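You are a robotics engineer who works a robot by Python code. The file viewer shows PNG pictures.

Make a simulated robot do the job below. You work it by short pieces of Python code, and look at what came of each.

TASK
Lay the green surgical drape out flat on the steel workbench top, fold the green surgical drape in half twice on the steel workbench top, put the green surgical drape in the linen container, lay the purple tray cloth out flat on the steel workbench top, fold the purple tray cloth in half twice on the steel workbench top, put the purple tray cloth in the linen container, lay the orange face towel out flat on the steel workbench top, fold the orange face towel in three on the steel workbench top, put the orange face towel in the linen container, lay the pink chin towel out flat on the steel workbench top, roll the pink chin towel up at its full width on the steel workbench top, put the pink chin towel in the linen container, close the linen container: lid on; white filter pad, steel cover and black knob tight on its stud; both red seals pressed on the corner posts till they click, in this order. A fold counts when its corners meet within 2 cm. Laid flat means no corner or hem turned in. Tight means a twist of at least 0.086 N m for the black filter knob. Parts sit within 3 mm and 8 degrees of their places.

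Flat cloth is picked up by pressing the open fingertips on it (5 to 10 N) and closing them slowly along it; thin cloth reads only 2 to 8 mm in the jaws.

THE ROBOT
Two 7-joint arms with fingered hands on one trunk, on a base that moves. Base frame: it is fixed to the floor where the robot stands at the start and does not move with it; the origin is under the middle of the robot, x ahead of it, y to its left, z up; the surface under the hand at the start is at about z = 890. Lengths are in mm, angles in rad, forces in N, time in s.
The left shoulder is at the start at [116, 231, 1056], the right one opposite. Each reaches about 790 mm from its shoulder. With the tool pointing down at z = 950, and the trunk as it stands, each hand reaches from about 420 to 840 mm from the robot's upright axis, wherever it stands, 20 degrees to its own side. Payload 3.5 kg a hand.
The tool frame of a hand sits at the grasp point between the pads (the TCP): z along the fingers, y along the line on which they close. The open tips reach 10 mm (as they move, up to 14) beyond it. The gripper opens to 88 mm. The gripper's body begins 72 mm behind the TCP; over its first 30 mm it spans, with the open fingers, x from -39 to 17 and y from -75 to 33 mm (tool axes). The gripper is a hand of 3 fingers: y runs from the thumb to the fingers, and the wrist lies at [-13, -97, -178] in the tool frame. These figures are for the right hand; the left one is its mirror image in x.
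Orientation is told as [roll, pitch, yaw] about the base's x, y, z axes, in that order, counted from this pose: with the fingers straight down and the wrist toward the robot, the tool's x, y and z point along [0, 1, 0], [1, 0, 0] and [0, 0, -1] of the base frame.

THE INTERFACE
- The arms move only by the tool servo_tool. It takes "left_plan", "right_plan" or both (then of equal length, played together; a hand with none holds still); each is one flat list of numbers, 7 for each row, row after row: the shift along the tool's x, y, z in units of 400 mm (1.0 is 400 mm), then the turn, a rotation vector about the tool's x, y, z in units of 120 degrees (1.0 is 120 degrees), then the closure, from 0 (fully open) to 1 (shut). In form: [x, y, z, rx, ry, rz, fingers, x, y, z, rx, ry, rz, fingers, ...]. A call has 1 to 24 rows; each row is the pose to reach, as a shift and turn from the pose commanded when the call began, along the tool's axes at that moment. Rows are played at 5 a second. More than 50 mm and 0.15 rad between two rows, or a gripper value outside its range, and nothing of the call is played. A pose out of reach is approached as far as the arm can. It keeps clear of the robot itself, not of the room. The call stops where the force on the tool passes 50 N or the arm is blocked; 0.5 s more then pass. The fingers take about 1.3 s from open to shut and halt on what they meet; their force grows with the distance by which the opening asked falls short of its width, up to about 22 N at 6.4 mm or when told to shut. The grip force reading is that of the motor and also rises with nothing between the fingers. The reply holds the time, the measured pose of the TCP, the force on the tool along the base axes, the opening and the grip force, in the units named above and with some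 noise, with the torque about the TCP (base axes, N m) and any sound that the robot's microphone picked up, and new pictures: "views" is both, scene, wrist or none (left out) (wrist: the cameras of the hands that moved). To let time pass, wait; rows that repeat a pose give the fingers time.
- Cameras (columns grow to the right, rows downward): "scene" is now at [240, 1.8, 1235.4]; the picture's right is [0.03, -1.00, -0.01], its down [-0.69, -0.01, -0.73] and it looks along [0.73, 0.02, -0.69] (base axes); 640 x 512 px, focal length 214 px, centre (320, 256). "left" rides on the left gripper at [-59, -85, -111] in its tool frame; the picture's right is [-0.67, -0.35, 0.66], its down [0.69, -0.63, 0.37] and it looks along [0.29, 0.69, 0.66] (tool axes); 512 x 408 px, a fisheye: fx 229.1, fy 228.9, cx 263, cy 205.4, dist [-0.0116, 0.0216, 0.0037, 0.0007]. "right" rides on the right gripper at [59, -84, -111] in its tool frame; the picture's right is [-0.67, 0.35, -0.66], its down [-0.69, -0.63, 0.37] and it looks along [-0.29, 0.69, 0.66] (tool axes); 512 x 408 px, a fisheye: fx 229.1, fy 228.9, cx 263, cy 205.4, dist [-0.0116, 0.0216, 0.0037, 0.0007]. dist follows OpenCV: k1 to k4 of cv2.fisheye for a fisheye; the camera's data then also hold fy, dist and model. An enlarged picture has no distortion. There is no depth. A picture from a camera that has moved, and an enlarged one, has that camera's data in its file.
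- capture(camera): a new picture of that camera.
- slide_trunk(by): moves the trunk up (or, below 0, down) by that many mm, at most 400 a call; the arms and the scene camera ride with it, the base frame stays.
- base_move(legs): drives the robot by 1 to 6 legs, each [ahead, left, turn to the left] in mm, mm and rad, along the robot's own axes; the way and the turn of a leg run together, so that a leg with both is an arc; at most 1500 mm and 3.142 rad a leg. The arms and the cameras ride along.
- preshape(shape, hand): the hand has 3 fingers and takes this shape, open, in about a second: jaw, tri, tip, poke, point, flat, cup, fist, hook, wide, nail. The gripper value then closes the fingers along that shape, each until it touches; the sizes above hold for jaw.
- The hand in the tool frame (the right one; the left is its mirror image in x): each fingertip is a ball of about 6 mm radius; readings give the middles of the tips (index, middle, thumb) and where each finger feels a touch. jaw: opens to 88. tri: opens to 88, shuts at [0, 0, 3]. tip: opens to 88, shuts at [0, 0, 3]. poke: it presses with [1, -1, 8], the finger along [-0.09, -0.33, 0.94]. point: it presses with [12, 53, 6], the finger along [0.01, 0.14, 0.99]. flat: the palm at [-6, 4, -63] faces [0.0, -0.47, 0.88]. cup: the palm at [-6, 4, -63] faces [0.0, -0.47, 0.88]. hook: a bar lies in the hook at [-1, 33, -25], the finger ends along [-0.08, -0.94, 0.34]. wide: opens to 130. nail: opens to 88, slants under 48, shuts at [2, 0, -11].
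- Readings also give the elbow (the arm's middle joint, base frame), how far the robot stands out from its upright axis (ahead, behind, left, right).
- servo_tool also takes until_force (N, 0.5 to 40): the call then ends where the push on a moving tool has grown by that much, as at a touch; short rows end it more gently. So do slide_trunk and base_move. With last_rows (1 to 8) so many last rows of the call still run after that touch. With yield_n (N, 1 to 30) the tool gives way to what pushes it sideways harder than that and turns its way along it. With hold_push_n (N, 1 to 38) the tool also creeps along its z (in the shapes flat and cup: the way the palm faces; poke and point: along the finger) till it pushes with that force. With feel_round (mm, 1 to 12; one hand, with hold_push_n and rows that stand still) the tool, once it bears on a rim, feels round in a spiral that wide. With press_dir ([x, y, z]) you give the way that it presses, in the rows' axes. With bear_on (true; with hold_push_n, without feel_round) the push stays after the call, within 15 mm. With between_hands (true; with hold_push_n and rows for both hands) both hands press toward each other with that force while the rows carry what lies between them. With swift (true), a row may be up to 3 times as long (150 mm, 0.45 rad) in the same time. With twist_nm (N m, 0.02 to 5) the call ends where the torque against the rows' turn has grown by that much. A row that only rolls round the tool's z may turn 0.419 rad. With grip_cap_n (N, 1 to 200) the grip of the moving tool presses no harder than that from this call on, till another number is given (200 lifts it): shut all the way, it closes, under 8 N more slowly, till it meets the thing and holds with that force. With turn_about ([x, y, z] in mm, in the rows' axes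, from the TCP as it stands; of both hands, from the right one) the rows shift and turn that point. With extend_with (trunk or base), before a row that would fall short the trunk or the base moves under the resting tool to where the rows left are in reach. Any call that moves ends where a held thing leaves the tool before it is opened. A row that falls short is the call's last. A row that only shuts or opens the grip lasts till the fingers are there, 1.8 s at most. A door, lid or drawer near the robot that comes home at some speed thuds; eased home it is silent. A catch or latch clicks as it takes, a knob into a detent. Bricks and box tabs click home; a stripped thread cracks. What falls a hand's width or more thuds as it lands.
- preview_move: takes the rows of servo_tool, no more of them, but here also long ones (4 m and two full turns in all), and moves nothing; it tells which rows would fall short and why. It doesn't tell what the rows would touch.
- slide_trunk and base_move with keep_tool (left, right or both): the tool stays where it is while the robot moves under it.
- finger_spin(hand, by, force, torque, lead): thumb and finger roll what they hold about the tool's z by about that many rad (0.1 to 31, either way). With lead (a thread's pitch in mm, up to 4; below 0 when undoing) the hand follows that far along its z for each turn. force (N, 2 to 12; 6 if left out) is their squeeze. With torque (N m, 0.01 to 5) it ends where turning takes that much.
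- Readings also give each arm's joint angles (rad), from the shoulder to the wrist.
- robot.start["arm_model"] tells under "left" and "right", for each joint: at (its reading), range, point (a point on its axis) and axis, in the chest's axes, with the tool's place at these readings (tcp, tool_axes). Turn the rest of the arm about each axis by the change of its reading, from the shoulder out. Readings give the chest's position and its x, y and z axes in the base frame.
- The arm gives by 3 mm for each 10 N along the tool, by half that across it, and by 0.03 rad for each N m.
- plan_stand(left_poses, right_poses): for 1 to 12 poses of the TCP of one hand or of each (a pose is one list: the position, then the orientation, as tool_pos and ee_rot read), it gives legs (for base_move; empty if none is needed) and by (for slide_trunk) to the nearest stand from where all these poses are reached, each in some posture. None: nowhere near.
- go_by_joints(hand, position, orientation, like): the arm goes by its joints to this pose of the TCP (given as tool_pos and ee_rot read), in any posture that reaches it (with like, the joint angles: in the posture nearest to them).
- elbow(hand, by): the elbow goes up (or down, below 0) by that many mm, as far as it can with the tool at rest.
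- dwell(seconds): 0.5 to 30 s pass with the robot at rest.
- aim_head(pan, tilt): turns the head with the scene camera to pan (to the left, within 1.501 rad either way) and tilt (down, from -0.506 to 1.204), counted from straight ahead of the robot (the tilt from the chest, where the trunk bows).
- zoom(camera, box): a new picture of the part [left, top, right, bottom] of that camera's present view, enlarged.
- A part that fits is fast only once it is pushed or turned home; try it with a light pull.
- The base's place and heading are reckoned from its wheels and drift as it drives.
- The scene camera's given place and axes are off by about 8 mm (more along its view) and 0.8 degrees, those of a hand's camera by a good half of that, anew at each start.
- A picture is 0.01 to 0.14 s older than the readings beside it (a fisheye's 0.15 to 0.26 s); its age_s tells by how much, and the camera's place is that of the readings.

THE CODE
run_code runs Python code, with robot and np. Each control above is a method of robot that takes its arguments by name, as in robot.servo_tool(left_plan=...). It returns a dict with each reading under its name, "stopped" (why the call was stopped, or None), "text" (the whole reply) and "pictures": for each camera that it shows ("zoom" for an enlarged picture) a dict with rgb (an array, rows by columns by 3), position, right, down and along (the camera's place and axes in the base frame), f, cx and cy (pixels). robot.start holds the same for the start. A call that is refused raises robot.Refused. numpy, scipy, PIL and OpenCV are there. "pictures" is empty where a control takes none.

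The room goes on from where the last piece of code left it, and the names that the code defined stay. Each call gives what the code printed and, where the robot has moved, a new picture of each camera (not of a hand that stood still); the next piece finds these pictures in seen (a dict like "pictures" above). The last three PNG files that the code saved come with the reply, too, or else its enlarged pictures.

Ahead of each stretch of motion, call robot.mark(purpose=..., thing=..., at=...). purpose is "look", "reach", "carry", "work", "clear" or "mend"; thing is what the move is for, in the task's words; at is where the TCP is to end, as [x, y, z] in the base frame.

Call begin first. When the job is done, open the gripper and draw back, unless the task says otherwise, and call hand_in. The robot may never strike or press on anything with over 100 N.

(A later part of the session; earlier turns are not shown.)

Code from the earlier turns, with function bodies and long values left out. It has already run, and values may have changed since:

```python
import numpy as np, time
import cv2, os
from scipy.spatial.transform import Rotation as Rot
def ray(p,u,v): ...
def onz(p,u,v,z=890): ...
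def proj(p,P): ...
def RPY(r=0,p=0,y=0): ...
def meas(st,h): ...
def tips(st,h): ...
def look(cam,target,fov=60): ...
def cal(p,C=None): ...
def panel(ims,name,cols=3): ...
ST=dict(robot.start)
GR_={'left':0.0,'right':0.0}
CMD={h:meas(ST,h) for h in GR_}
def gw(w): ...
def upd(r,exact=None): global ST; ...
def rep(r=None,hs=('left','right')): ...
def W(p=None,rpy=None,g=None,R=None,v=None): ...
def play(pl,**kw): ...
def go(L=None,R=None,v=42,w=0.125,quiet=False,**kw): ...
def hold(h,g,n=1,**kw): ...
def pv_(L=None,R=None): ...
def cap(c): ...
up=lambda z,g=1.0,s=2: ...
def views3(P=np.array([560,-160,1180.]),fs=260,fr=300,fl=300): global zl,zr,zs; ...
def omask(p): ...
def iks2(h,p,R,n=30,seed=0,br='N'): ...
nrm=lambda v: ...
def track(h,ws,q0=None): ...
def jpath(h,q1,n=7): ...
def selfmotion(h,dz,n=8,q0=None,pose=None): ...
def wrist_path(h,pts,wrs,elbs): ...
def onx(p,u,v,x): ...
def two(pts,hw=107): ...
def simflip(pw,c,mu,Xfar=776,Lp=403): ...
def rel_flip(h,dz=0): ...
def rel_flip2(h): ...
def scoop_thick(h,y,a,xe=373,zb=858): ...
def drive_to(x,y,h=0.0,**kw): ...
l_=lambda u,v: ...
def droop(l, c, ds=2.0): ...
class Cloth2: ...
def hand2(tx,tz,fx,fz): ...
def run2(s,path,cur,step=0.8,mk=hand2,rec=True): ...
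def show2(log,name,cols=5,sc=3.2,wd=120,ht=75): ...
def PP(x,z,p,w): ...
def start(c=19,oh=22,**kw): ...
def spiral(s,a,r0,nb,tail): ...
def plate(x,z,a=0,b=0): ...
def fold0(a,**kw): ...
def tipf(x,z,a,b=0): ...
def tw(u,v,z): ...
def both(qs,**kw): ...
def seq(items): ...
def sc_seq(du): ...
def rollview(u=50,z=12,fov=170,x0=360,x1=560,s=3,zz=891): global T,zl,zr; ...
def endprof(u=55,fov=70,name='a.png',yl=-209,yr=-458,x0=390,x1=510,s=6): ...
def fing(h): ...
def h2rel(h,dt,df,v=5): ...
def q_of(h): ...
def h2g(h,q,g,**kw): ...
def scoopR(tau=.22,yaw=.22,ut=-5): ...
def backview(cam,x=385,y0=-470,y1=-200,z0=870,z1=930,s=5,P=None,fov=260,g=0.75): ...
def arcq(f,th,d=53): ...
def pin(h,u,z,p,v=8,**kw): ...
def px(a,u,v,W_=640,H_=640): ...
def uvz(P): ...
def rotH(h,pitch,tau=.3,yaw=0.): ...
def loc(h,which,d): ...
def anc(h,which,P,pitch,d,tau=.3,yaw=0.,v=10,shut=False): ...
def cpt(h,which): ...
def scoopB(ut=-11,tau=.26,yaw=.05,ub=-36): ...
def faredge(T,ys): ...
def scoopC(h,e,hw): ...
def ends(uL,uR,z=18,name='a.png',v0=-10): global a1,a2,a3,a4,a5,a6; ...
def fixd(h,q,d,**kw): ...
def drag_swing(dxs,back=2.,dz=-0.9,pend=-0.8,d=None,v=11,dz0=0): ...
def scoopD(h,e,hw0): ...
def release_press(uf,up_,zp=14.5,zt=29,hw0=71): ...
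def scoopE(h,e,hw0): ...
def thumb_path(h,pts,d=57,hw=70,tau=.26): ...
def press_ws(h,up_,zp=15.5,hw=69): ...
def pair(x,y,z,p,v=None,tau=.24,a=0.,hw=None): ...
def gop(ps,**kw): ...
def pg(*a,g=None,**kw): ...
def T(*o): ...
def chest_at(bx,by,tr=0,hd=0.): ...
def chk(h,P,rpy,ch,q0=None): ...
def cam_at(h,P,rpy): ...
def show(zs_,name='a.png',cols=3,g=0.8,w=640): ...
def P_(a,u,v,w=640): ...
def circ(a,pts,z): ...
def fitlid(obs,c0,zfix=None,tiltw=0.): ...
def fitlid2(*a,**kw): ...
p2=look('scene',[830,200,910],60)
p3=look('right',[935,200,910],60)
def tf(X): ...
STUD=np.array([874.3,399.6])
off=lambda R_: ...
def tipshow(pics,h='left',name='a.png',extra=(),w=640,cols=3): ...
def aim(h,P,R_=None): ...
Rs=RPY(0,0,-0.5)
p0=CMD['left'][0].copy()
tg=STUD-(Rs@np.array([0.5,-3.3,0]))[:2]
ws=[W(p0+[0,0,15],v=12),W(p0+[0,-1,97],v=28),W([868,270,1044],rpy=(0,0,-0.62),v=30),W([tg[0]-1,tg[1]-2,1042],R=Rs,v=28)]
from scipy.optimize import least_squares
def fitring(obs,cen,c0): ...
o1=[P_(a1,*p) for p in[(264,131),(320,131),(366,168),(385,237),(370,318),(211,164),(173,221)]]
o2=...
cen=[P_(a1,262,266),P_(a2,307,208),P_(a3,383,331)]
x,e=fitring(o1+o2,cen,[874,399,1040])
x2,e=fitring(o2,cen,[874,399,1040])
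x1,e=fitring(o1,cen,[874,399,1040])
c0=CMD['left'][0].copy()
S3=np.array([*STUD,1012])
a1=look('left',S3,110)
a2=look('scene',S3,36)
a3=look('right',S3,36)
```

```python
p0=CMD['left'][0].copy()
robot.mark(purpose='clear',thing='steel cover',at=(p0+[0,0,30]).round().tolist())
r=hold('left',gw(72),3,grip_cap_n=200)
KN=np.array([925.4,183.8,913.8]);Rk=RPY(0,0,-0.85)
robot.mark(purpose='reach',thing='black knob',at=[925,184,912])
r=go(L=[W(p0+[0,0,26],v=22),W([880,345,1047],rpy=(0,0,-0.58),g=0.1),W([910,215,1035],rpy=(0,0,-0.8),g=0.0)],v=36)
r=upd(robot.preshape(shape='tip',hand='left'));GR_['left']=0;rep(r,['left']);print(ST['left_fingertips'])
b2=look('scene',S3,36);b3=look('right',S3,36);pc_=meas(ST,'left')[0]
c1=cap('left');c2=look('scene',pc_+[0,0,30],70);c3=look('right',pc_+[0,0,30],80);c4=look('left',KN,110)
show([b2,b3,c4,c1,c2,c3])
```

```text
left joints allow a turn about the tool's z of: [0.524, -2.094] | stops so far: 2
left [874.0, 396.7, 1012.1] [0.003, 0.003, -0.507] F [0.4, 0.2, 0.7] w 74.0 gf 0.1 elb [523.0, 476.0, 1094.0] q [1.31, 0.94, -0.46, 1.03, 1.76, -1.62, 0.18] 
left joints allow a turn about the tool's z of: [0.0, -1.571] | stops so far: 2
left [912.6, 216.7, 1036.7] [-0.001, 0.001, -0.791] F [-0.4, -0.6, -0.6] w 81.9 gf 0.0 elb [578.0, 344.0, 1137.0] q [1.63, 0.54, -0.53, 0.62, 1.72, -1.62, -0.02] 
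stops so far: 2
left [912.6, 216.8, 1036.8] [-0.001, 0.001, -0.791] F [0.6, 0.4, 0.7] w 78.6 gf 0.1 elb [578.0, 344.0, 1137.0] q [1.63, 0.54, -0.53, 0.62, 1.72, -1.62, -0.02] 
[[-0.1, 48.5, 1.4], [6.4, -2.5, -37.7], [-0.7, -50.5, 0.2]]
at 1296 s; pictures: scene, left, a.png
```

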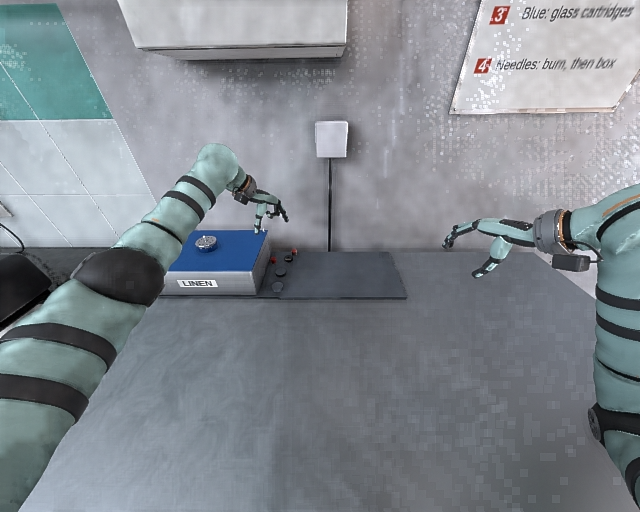

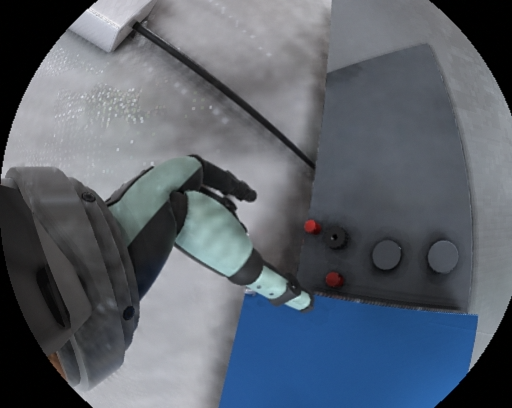

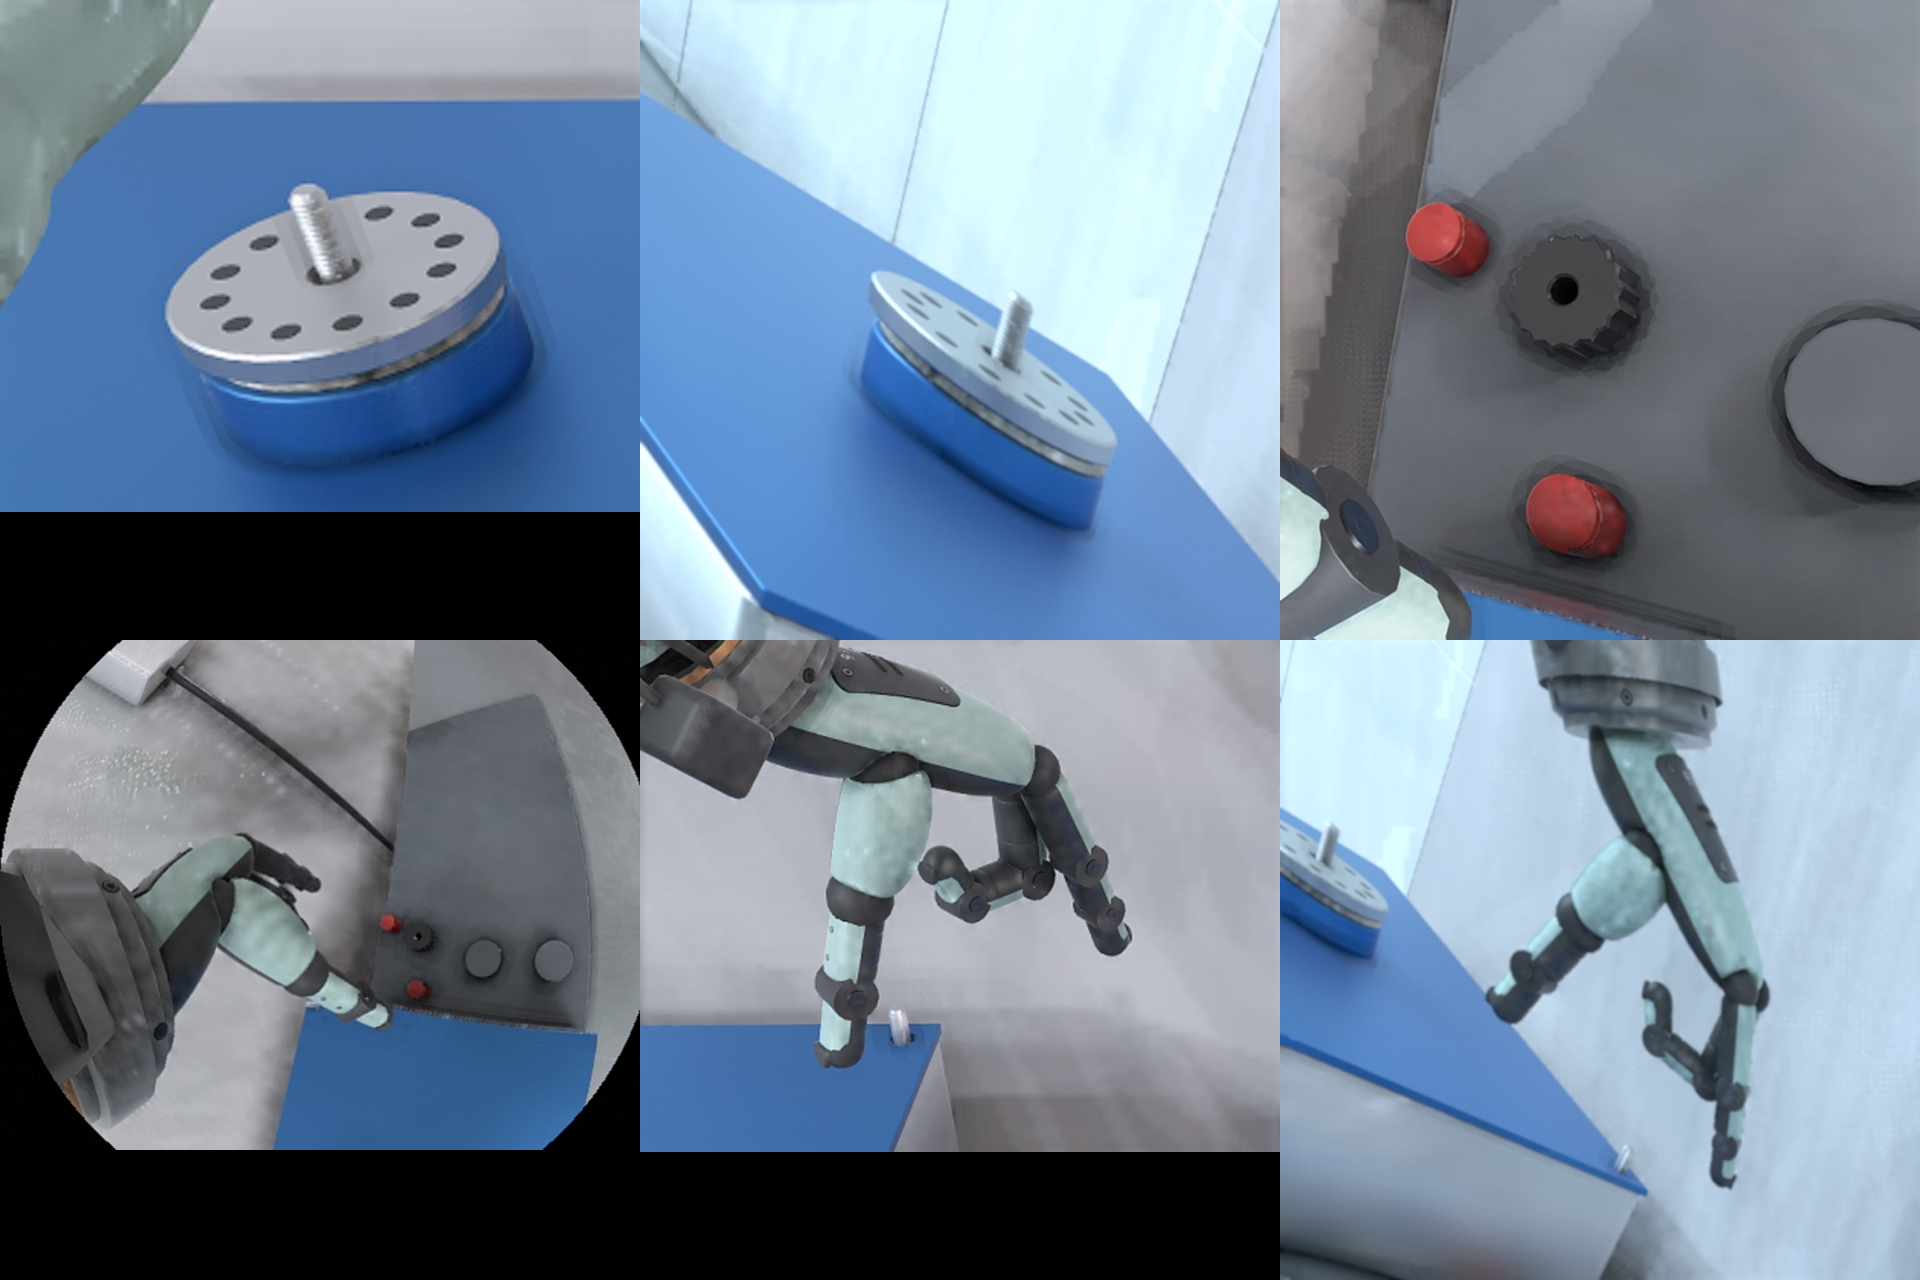

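```python
print(T(P_(c4,284,290),P_(p3,370,383),P_(p2,425,36)),onz(*P_(c4,284,290),913.8),'A',onz(*P_(c4,280,513),914.3),'B',onz(*P_(c4,156,233),914.5))
ws=[W([KN[0]-1,KN[1]+3,1000],R=Rk,g=gw(55)),W([KN[0],KN[1],960],R=Rk,g=gw(44)),W([KN[0],KN[1],936],R=Rk,v=22)]
print(pv_(L=ws))
r=go(L=ws,v=30)
a1=look('left',KN,90);a2=look('scene',KN+[5,0,12],45);a3=look('right',KN+[5,0,12],50)
tipshow([a1,a2,a3]);print(tips(ST,'left'),ST['left_fingertips'])
```

```text
(array([924.2, 182.8, 914.6]), [0.4, 1.1, 1.0]) [924.4 182.3 913.8] A [918.4 231.9 914.3] B [960.9 169.5 914.5]
(True, 6, 'every row is in reach')
left joints allow a turn about the tool's z of: [0.0, -1.571] | stops so far: 2
left [926.0, 182.2, 936.0] [-0.002, 0.001, -0.854] F [0.2, 0.3, -0.7] w 43.2 gf 0.1 elb [583.0, 286.0, 1120.0] q [1.64, 0.35, -0.58, 0.24, 1.7, -1.34, -0.4] 
[[944.6 160.6 933.3]
 [930.4 189.8 976. ]
 [907.1 202.6 932.5]] [[-0.2, 28.5, 2.7], [8.2, -2.9, -40.0], [-0.9, -27.8, 3.5]]
at 1300 s; pictures: scene, left, a.png
```

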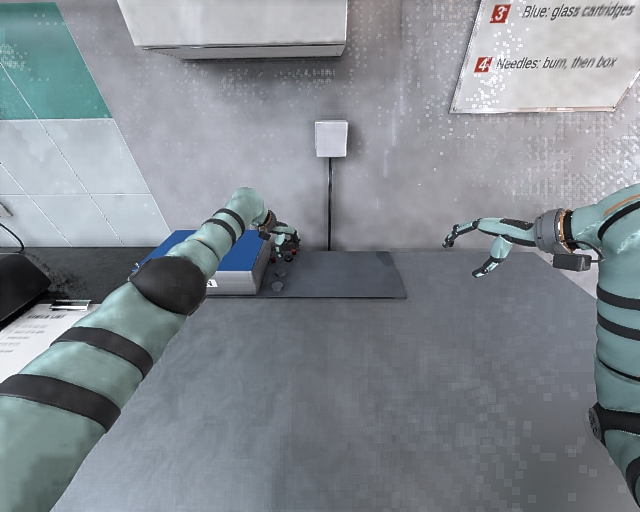

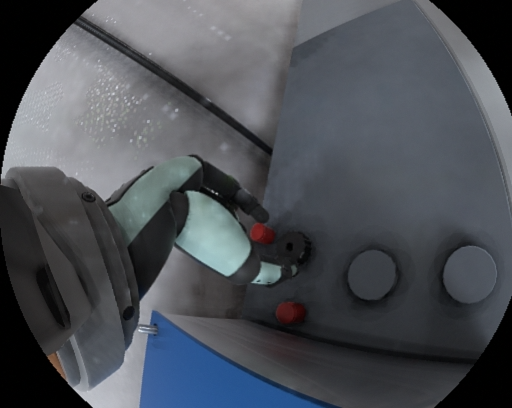

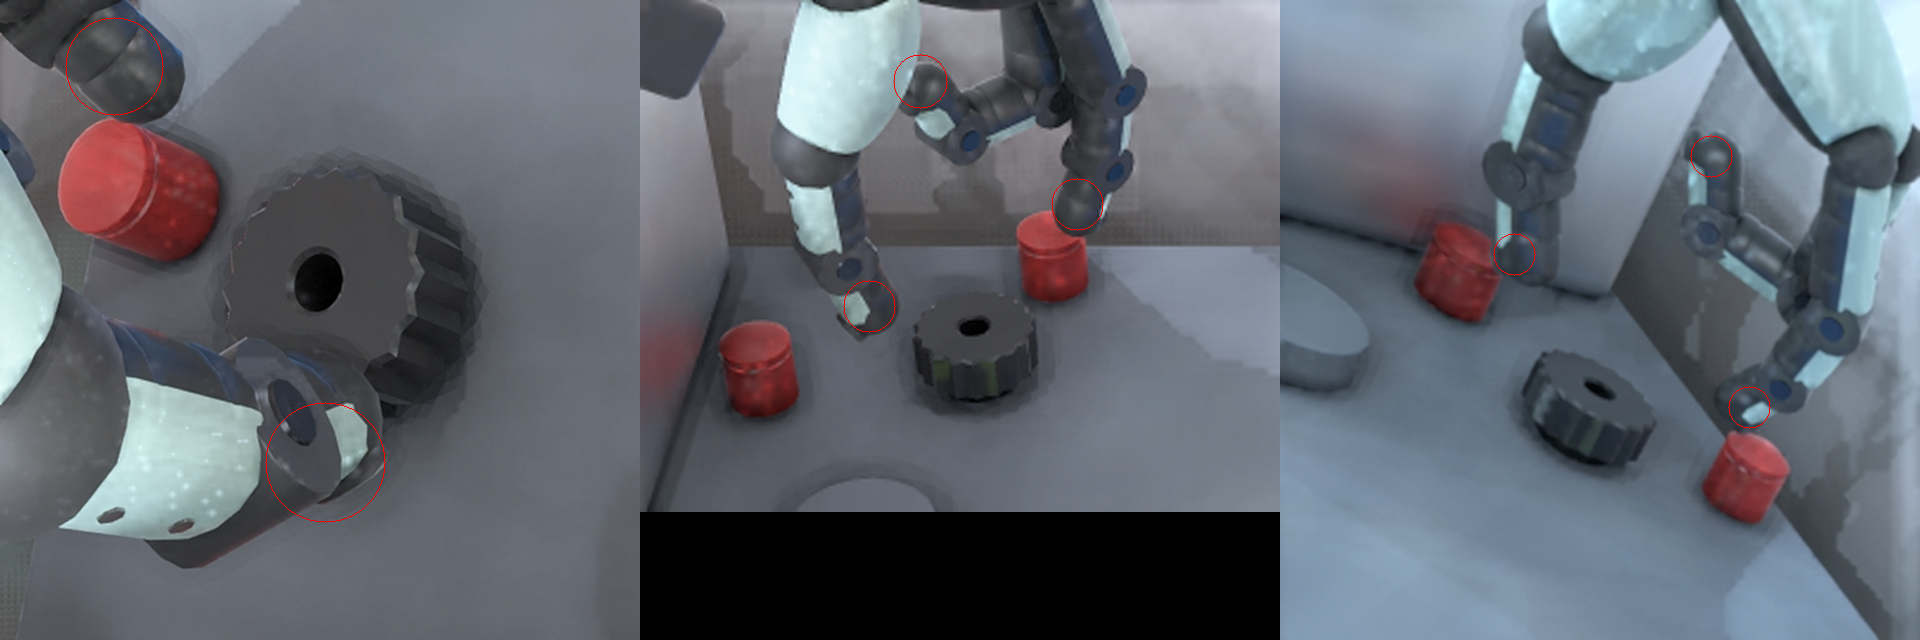

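```python
X,e=T(P_(a1,315,280),P_(a2,334,326),P_(a3,320,389));print(X,e,T(P_(a1,315,280),P_(a2,334,326)),onz(*P_(a1,315,280),914))
print('A',T(P_(a2,115,342),P_(a3,188,244)),'B',T(P_(a1,103,177),P_(a2,410,232),P_(a3,476,455)))
print({k:v for k,v in ST.items() if 'chest' in k or 'trunk' in k})
tgt=np.array([X[0],X[1],912.8])
print(pv_(L=[W(aim('left',tgt),R=Rk)]),track('left',[W(tgt,R=Rk)])[-1])
print(pv_(L=[W(aim('left',tgt),rpy=(0,0,-0.75))]),track('left',[W(tgt,rpy=(0,0,-0.75))])[-1])
```

```text
[923.8 182.4 915.5] [0.7, 1.4, 0.9] (array([922.4, 182.5, 916.3]), [0.9, 0.9]) [925.  181.3 914. ]
A (array([918. , 232.4, 915. ]), [0.5, 0.5]) B (array([960.9, 169.4, 915. ]), [0.7, 1.2, 0.6])
{'trunk travel left (down, up)': [-198.0, 257.0], 'chest position': [221.4, 68.3, 1118.1], 'chest axes': [[0.9839, 0.0018, -0.1788], [-0.0017, 1.0, 0.0009], [0.1788, -0.0006, 0.9839]]}
(True, 2, 'every row is in reach') ([1.61, 0.32, -0.53, 0.21, 1.63, -1.29, -0.45], np.float64(1.6), [580.0, 285.0, 1107.0])
(True, 2, 'every row is in reach') ([1.52, 0.36, -0.53, 0.43, 1.52, -1.3, -0.21], np.float64(0.0), [578.0, 306.0, 1084.0])
at 1300 s; pictures: scene
```

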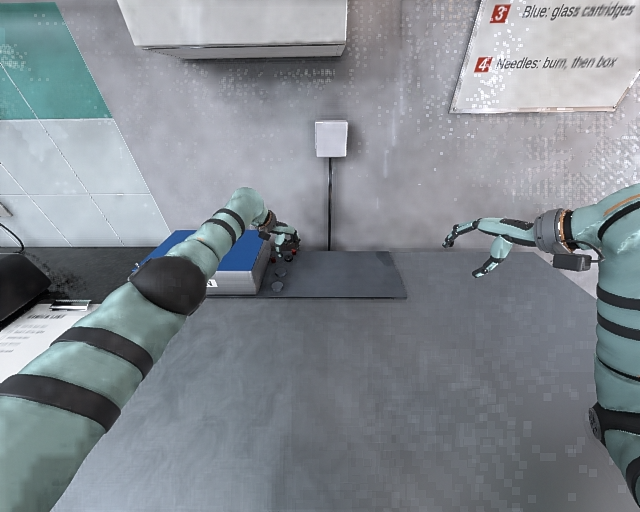

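```python
Rk=RPY(0,0,-0.77)
tgt=np.array([924.9,182.6,913.0])
r=go(L=[W(aim('left',tgt+[0,0,12]),R=Rk,g=gw(39)),W(aim('left',tgt),R=Rk)],v=7,until_force=3)
a1=look('left',KN,90);a2=look('scene',KN+[5,0,4],40);a3=look('right',KN+[5,0,4],45)
tipshow([a1,a2,a3]);print(tips(ST,'left'),ST['left_fingertips'])
```

```text
left joints allow a turn about the tool's z of: [0.0, -1.396] | stops so far: 2
left [923.8, 182.4, 911.4] [-0.001, -0.002, -0.774] F [0.7, -0.3, -0.6] w 38.6 gf 0.0 elb [577.0, 318.0, 1082.0] q [1.5, 0.41, -0.63, 0.51, 1.62, -1.3, -0.19] 
[[942.5 164.6 908.4]
 [927.3 190.1 949.5]
 [904.9 200.4 908.4]] [[0.3, 25.8, 3.1], [7.9, -2.8, -38.1], [-0.3, -26.1, 2.9]]
at 1302 s; pictures: scene, left, a.png
```

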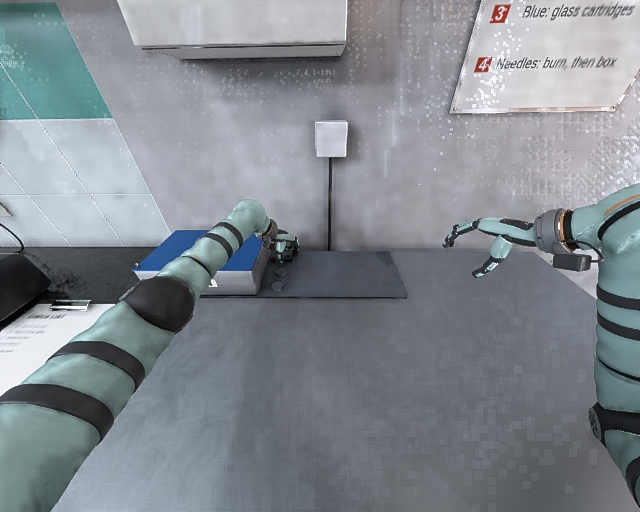

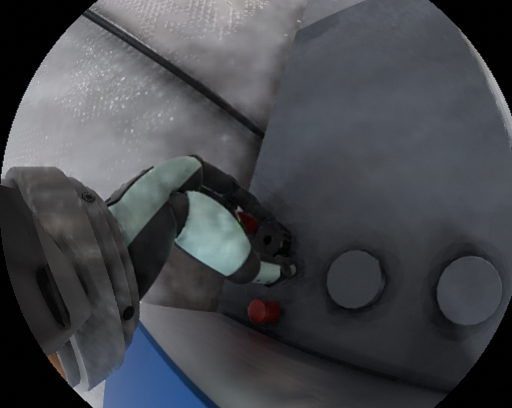

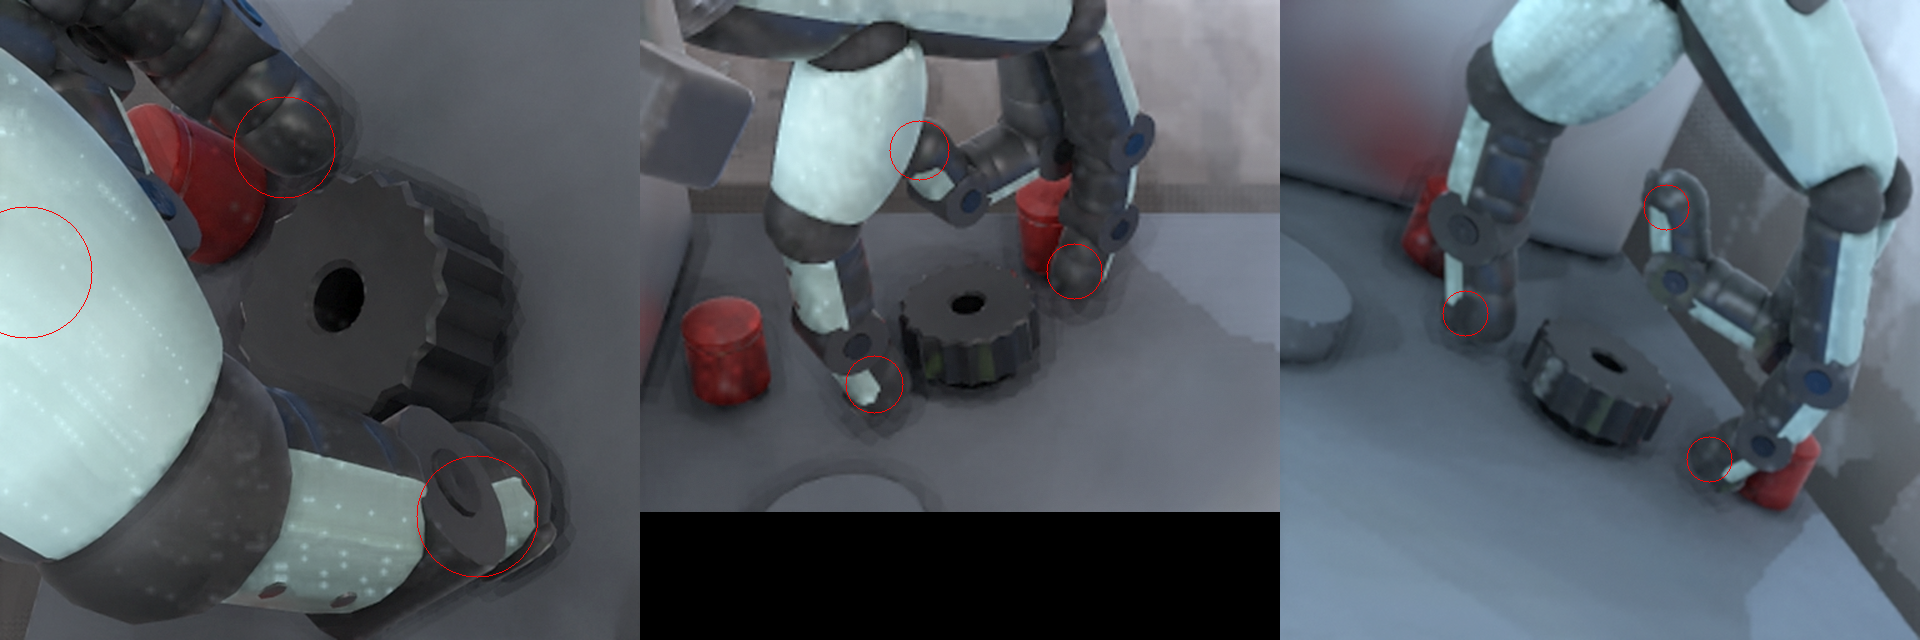

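```python
pL,RLm=meas(ST,'left')
for o in ([P_(a1,335,296),P_(a2,328,303),P_(a3,328,360)],[P_(a1,335,296),P_(a2,328,303)],[P_(a1,335,296),P_(a3,328,360)],[P_(a2,328,303),P_(a3,328,360)]):
    X,e=T(*o);print(X,e,tf(X))
print('index tip seen',[tf(T(*o)[0]) for o in ([P_(a1,292,130),P_(a2,436,272),P_(a3,435,460)],[P_(a2,436,272),P_(a3,435,460)])])
print('thumb tip seen',tf(T(P_(a2,240,382),P_(a3,201,312))[0]))
```

```text
[923.6 182.8 915.3] [0.7, 0.8, 1.3] [ 0.1 -0.4 -3.9]
[921.5 182.9 916.3] [0.2, 0.2] [-1.3 -2.  -4.9]
[923.6 182.4 915.6] [0.9, 0.9] [-0.1 -0.1 -4.2]
[924.8 183.6 914.7] [0.9, 0.9] [ 1.6 -0.1 -3.3]
index tip seen [array([-1.4, 26.1,  2.2]), array([ 0.5, 26.5,  3.1])]
thumb tip seen [ -0.1 -24.3   2. ]
at 1302 s; pictures: none, as the robot has not moved
```

```python
c0=CMD['left'][0]+[0.4,0.4,2.0]
r=play({'left':[(c0,Rk,gw(35)),(c0,Rk,gw(35)),(c0,Rk,1.0)]},grip_cap_n=7.5);rep(r,['left'])
a1=look('left',KN,90);a2=look('scene',KN+[5,0,4],40);a3=look('right',KN+[5,0,4],45)
tipshow([a1,a2,a3]);print(tips(ST,'left'),ST['left_fingertips'])
```

```text
left joints allow a turn about the tool's z of: [0.0, -1.396] | stops so far: 2
left [923.9, 182.7, 913.8] [-0.001, -0.002, -0.774] F [-0.4, 0.0, 0.1] w 23.4 gf 8.0 elb [579.0, 318.0, 1084.0] q [1.51, 0.41, -0.63, 0.51, 1.62, -1.3, -0.19] {'left_touch': [[0.5, 12.8, 3.1], None, [-0.5, -13.1, 2.4]]}
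[[935.6 170.5 910.1]
 [927.  190.1 955.6]
 [911.8 194.4 912.8]] [[-0.5, 16.9, 3.7], [7.4, -2.9, -41.8], [-0.1, -16.8, 1.0]]
at 1304 s; pictures: scene, left, a.png
```

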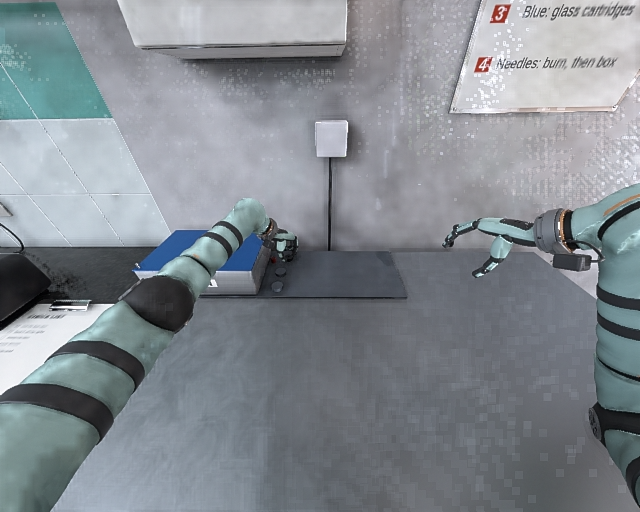

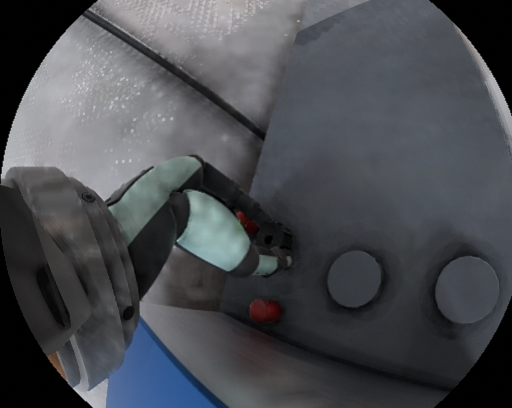

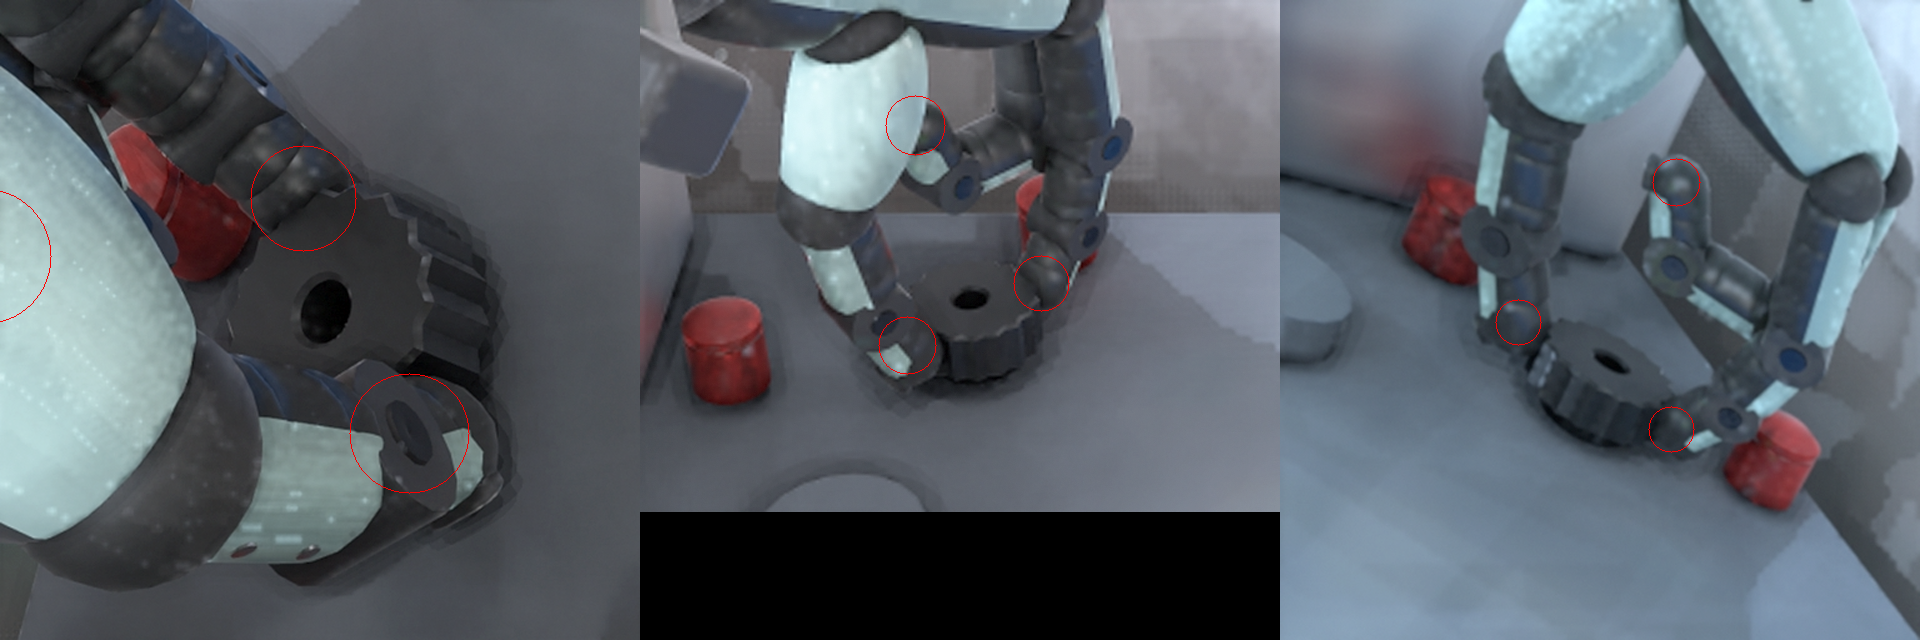

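```python
Rs2=RPY(0,0,-0.25)
robot.mark(purpose='carry',thing='black knob',at=[874,399,1040])
p0=CMD['left'][0].copy()
ws=[W(p0+[0,0,15],v=12),W(p0+[-6,2,100],rpy=(0,0,-0.7),v=28),W([895,270,1050],rpy=(0,0,-0.5),v=30),W([STUD[0]-0.5,STUD[1]-1,1050.5],R=Rs2,v=28)]
print(pv_(L=ws),track('left',ws)[-1])
r=go(L=ws,v=30)
S3=np.array([*STUD,1034])
a1=look('left',S3,90);a2=look('scene',S3,30);a3=look('right',S3,30)
show([a1,a2,a3]);print(tips(ST,'left'))
```

```text
(True, 14, 'every row is in reach') ([1.38, 0.97, -0.52, 1.09, 1.67, -1.66, 0.52], np.float64(0.0), [525.0, 479.0, 1111.0])
left joints allow a turn about the tool's z of: [0.698, -1.745] | stops so far: 2
left [874.6, 397.7, 1047.7] [0.0, -0.005, -0.256] F [0.5, -0.1, -1.2] w 21.9 gf 7.1 elb [519.0, 486.0, 1113.0] q [1.37, 0.99, -0.53, 1.13, 1.68, -1.65, 0.53] {'left_touch': [[0.5, 13.9, 2.3], None, [0.9, -12.1, 2.3]]}
[[ 890.8  392.9 1044.1]
 [ 873.8  404.9 1096.1]
 [ 858.3  401.9 1046.6]]
at 1308 s; pictures: scene, left, a.png
```

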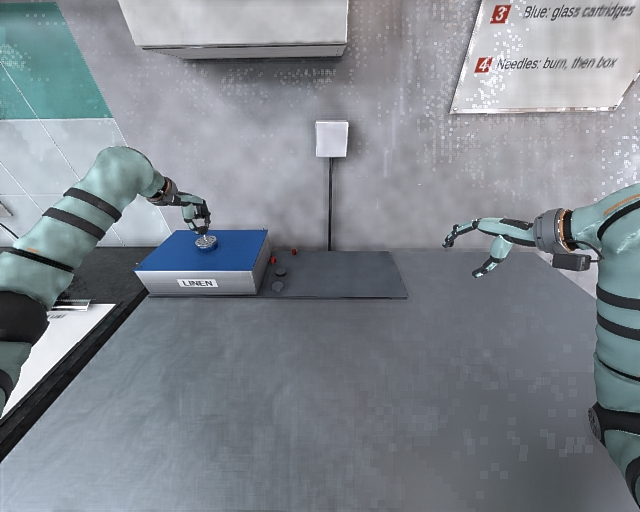

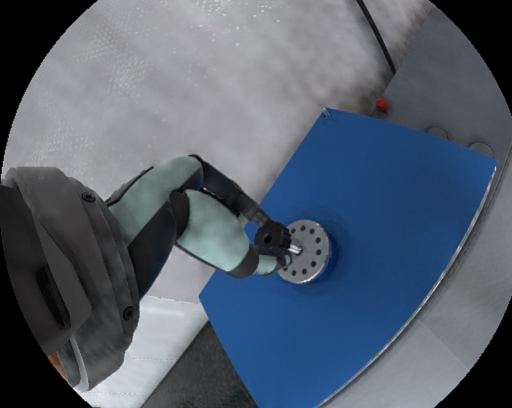

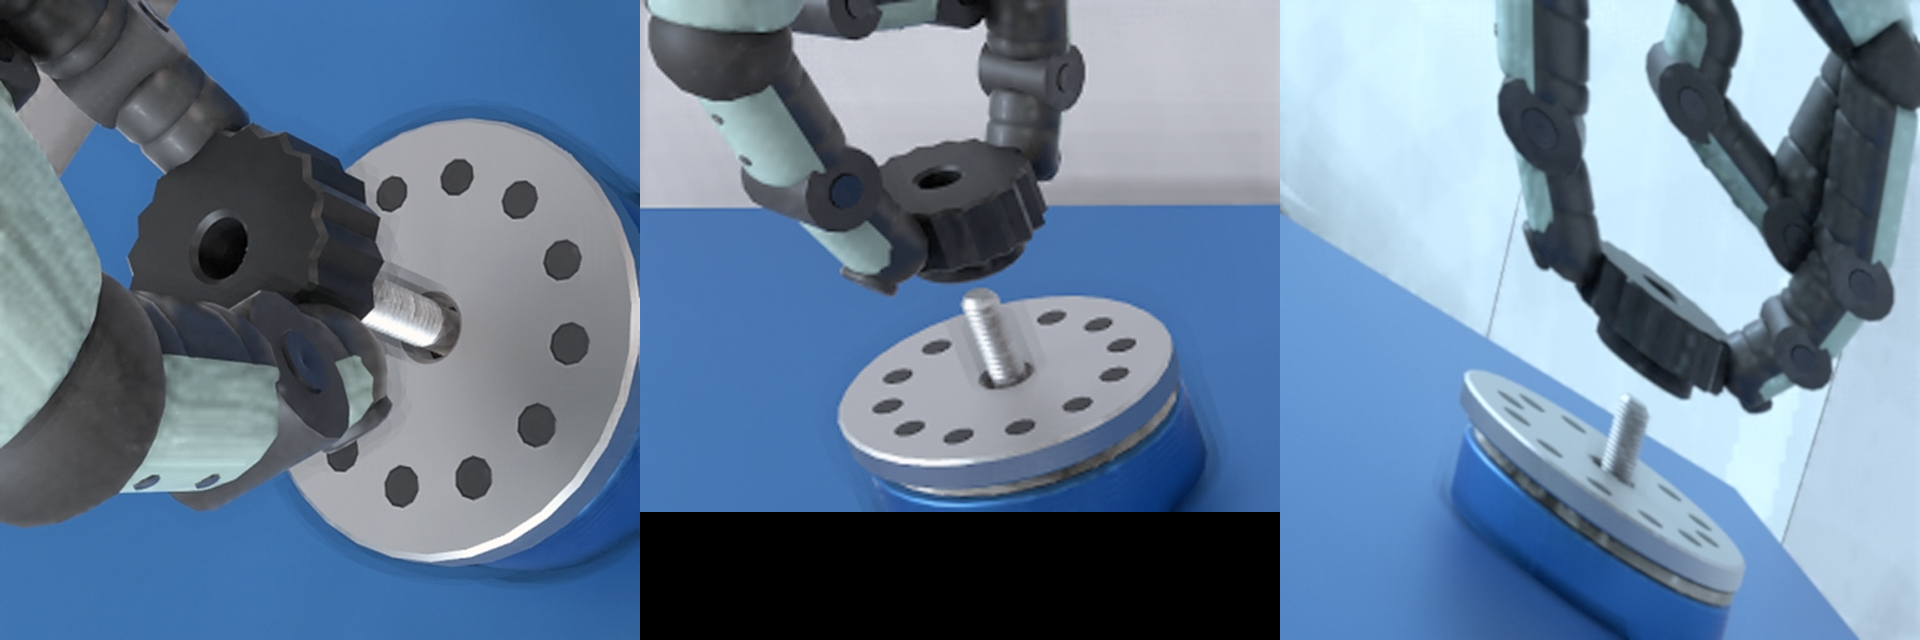

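```python
Kt,e=T(P_(a1,219,246),P_(a2,298,178),P_(a3,379,287));print('knob top',Kt,e,T(P_(a2,298,178),P_(a3,379,287)))
print('stud top',T(P_(a2,341,296),P_(a3,353,399)),'cover hole',T(P_(a1,431,327),P_(a2,366,374),P_(a3,337,470)))
def ringshow(pics,rings,name='a.png',w=640,g=0.55,cols=3):
    ims=[]
    for pic in pics:
        im=cv2.resize(np.array(up(pic,g,1)),(w,int(w*pic['rgb'].shape[0]/pic['rgb'].shape[1])),interpolation=cv2.INTER_CUBIC).copy();s=w/pic['rgb'].shape[1];c_=cal(pic)
        for C,r_,col in rings:
            a=np.linspace(0,2*np.pi,40);pts=np.array([proj(c_,np.array(C,float)+[r_*np.cos(t),r_*np.sin(t),0]) for t in a])*s
            cv2.polylines(im,[(pts*8).astype(np.int32)],True,col,1,cv2.LINE_AA,3)
        ims.append(im)
    panel(ims,name,cols)
ringshow([a1,a2,a3],[(Kt,13.8,(255,0,0)),(Kt-[0,0,10],13.8,(255,255,0)),(Kt-[0,0,15],9,(0,255,0)),([874.4,399.1,1027.2],2,(255,0,255))])
```

```text
knob top [ 875.3  398.7 1050.1] [0.8, 0.7, 0.2] (array([ 874.9,  398.7, 1049.9]), [0.3, 0.3])
stud top (array([ 875.9,  399.8, 1026.5]), [0.7, 0.7]) cover hole (array([ 875. ,  398.5, 1011.7]), [1.0, 1.9, 1.3])
at 1308 s; pictures: a.png
```

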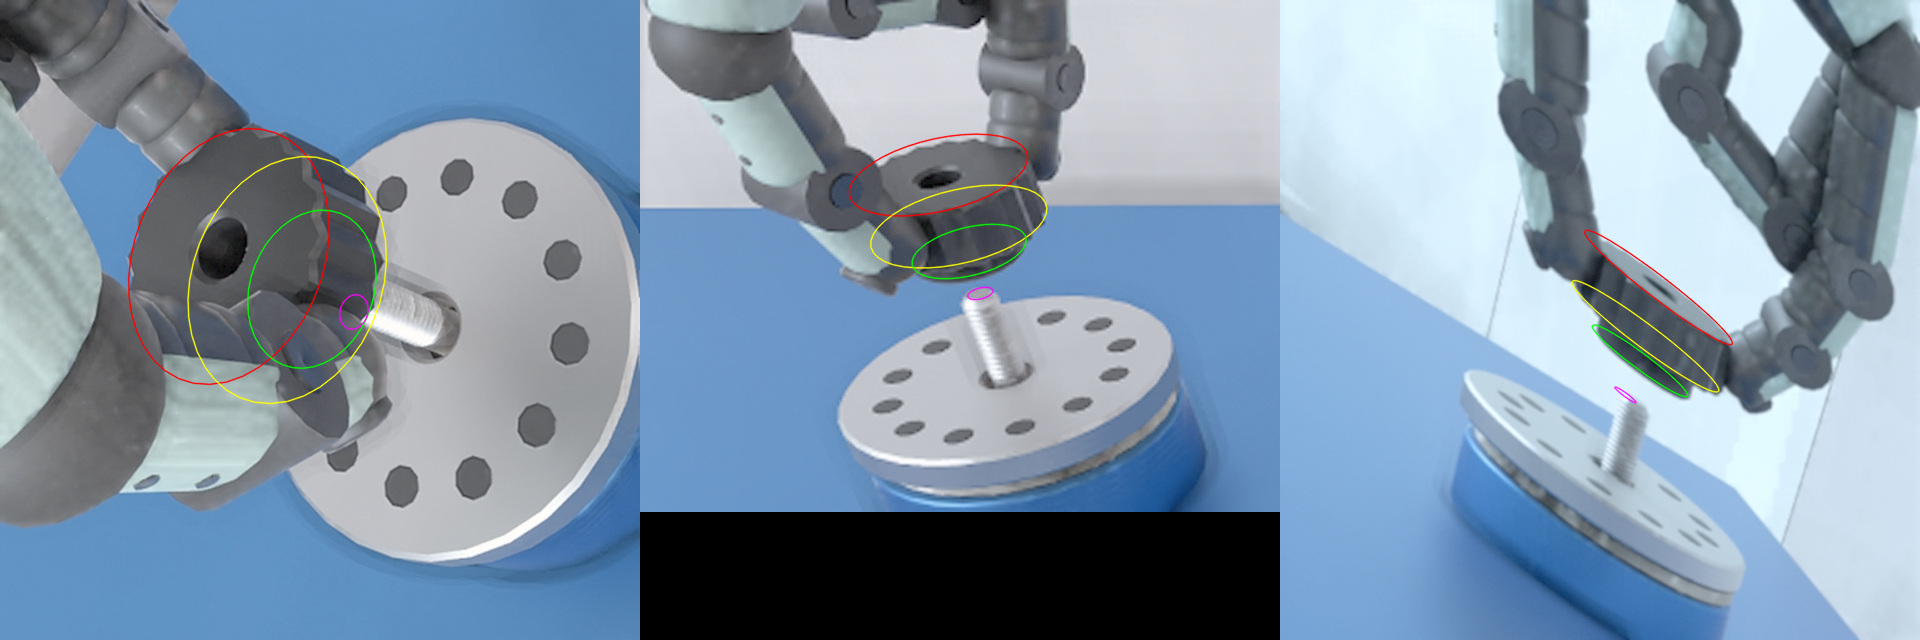

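```python
c0=CMD['left'][0].copy()
r=go(L=[W(c0+[0,1.2,-3.5],R=Rs2),W(c0+[0,1.3,-24],R=Rs2)],v=2.5,until_force=2.5)
S3=np.array([*STUD,1028])
a1=look('left',S3,90);a2=look('scene',S3,30);a3=look('right',S3,30)
show([a1,a2,a3],g=0.6);print(tips(ST,'left'),ST['left_torque'] if 'left_torque' in ST else [k for k in ST if 'left' in k])
```

```text
left joints allow a turn about the tool's z of: [0.698, -1.745] | stops so far: 2 | stopped in row 11 (left hand): the force on the tool changed by as much as was asked; the commanded pose now lies on the row's line, as far along as the tool got
left [874.3, 398.1, 1028.7] [0.0, -0.005, -0.255] F [-0.7, -0.7, 2.5] w 21.7 gf 7.6 elb [519.0, 490.0, 1099.0] q [1.32, 0.99, -0.52, 1.14, 1.66, -1.61, 0.52] {'left_touch': [[-0.6, 13.2, 3.3], None, [0.7, -12.5, 2.9]]}
[[ 890.5  393.3 1025.1]
 [ 873.5  405.3 1077.1]
 [ 858.   404.2 1025.8]] [-0.04, -0.02, 0.01]
at 1311 s; pictures: scene, left, a.png
```

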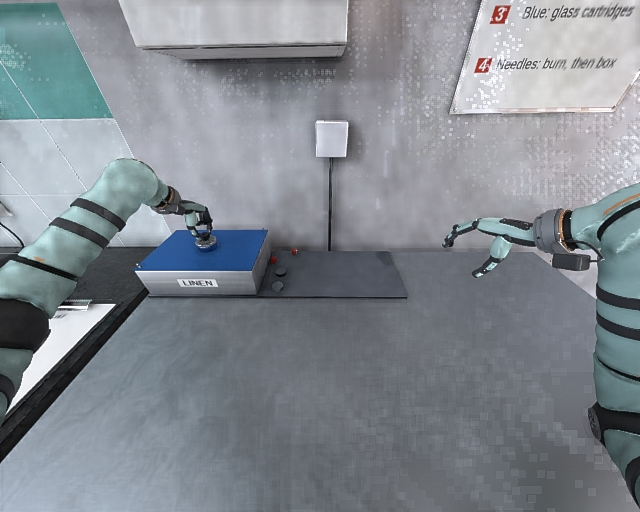

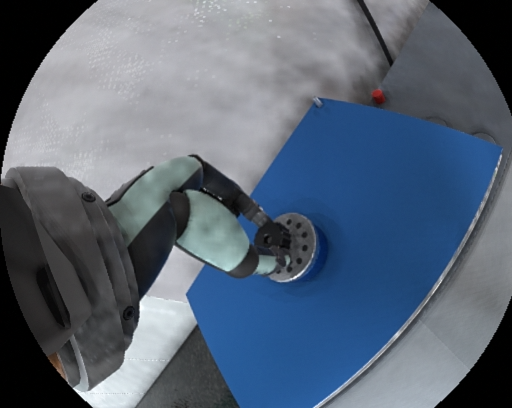

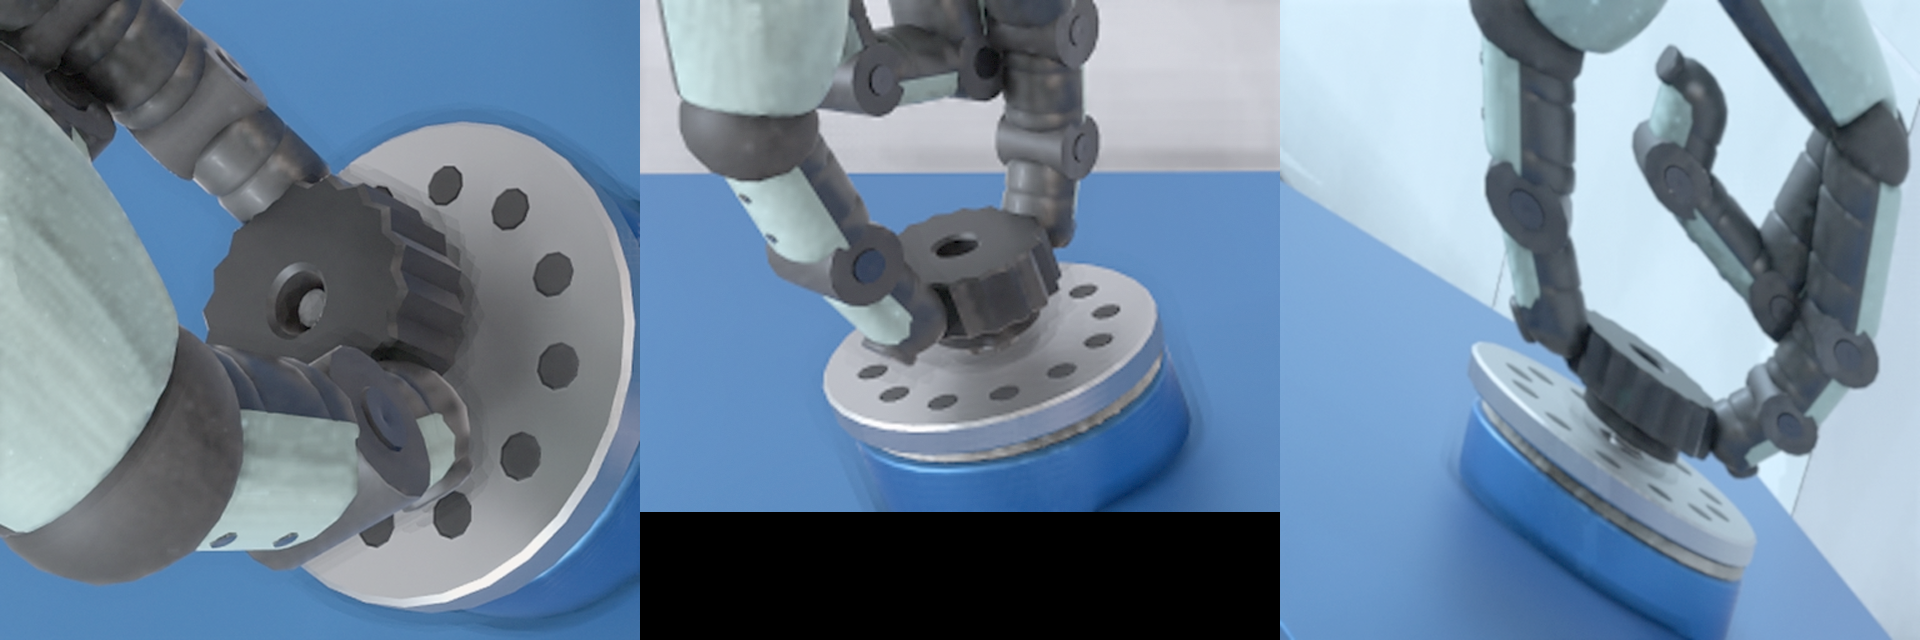

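```python
K0,e=T(P_(a1,298,299),P_(a2,315,246),P_(a3,364,354));print('knob top',K0,e)
k1,k2,k3=a1,a2,a3
robot.mark(purpose='work',thing='black knob',at=[874,398,1024])
r=upd(robot.finger_spin(hand='left',by=6.3,force=6,torque=0.13,lead=1.25));rep(r,['left'])
a1=look('left',S3,90);a2=look('scene',S3,30);a3=look('right',S3,30)
show([k1,k2,k3,a1,a2,a3],g=0.6);print(tips(ST,'left'))
```

```text
knob top [ 875.8  400.5 1030.1] [0.1, 0.6, 0.7]
stops so far: 2 | fingers rolled: 6.301 | strokes: 12
left [874.5, 398.9, 1027.2] [0.0, -0.005, -0.255] F [-0.4, 0.6, 0.6] w 29.8 gf 0.0 elb [516.0, 487.0, 1100.0] q [1.32, 0.99, -0.52, 1.15, 1.66, -1.6, 0.52] 
[[ 895.2  392.8 1024.2]
 [ 874.2  406.4 1070. ]
 [ 853.4  404.6 1024. ]]
at 1335 s; pictures: scene, left, a.png
```

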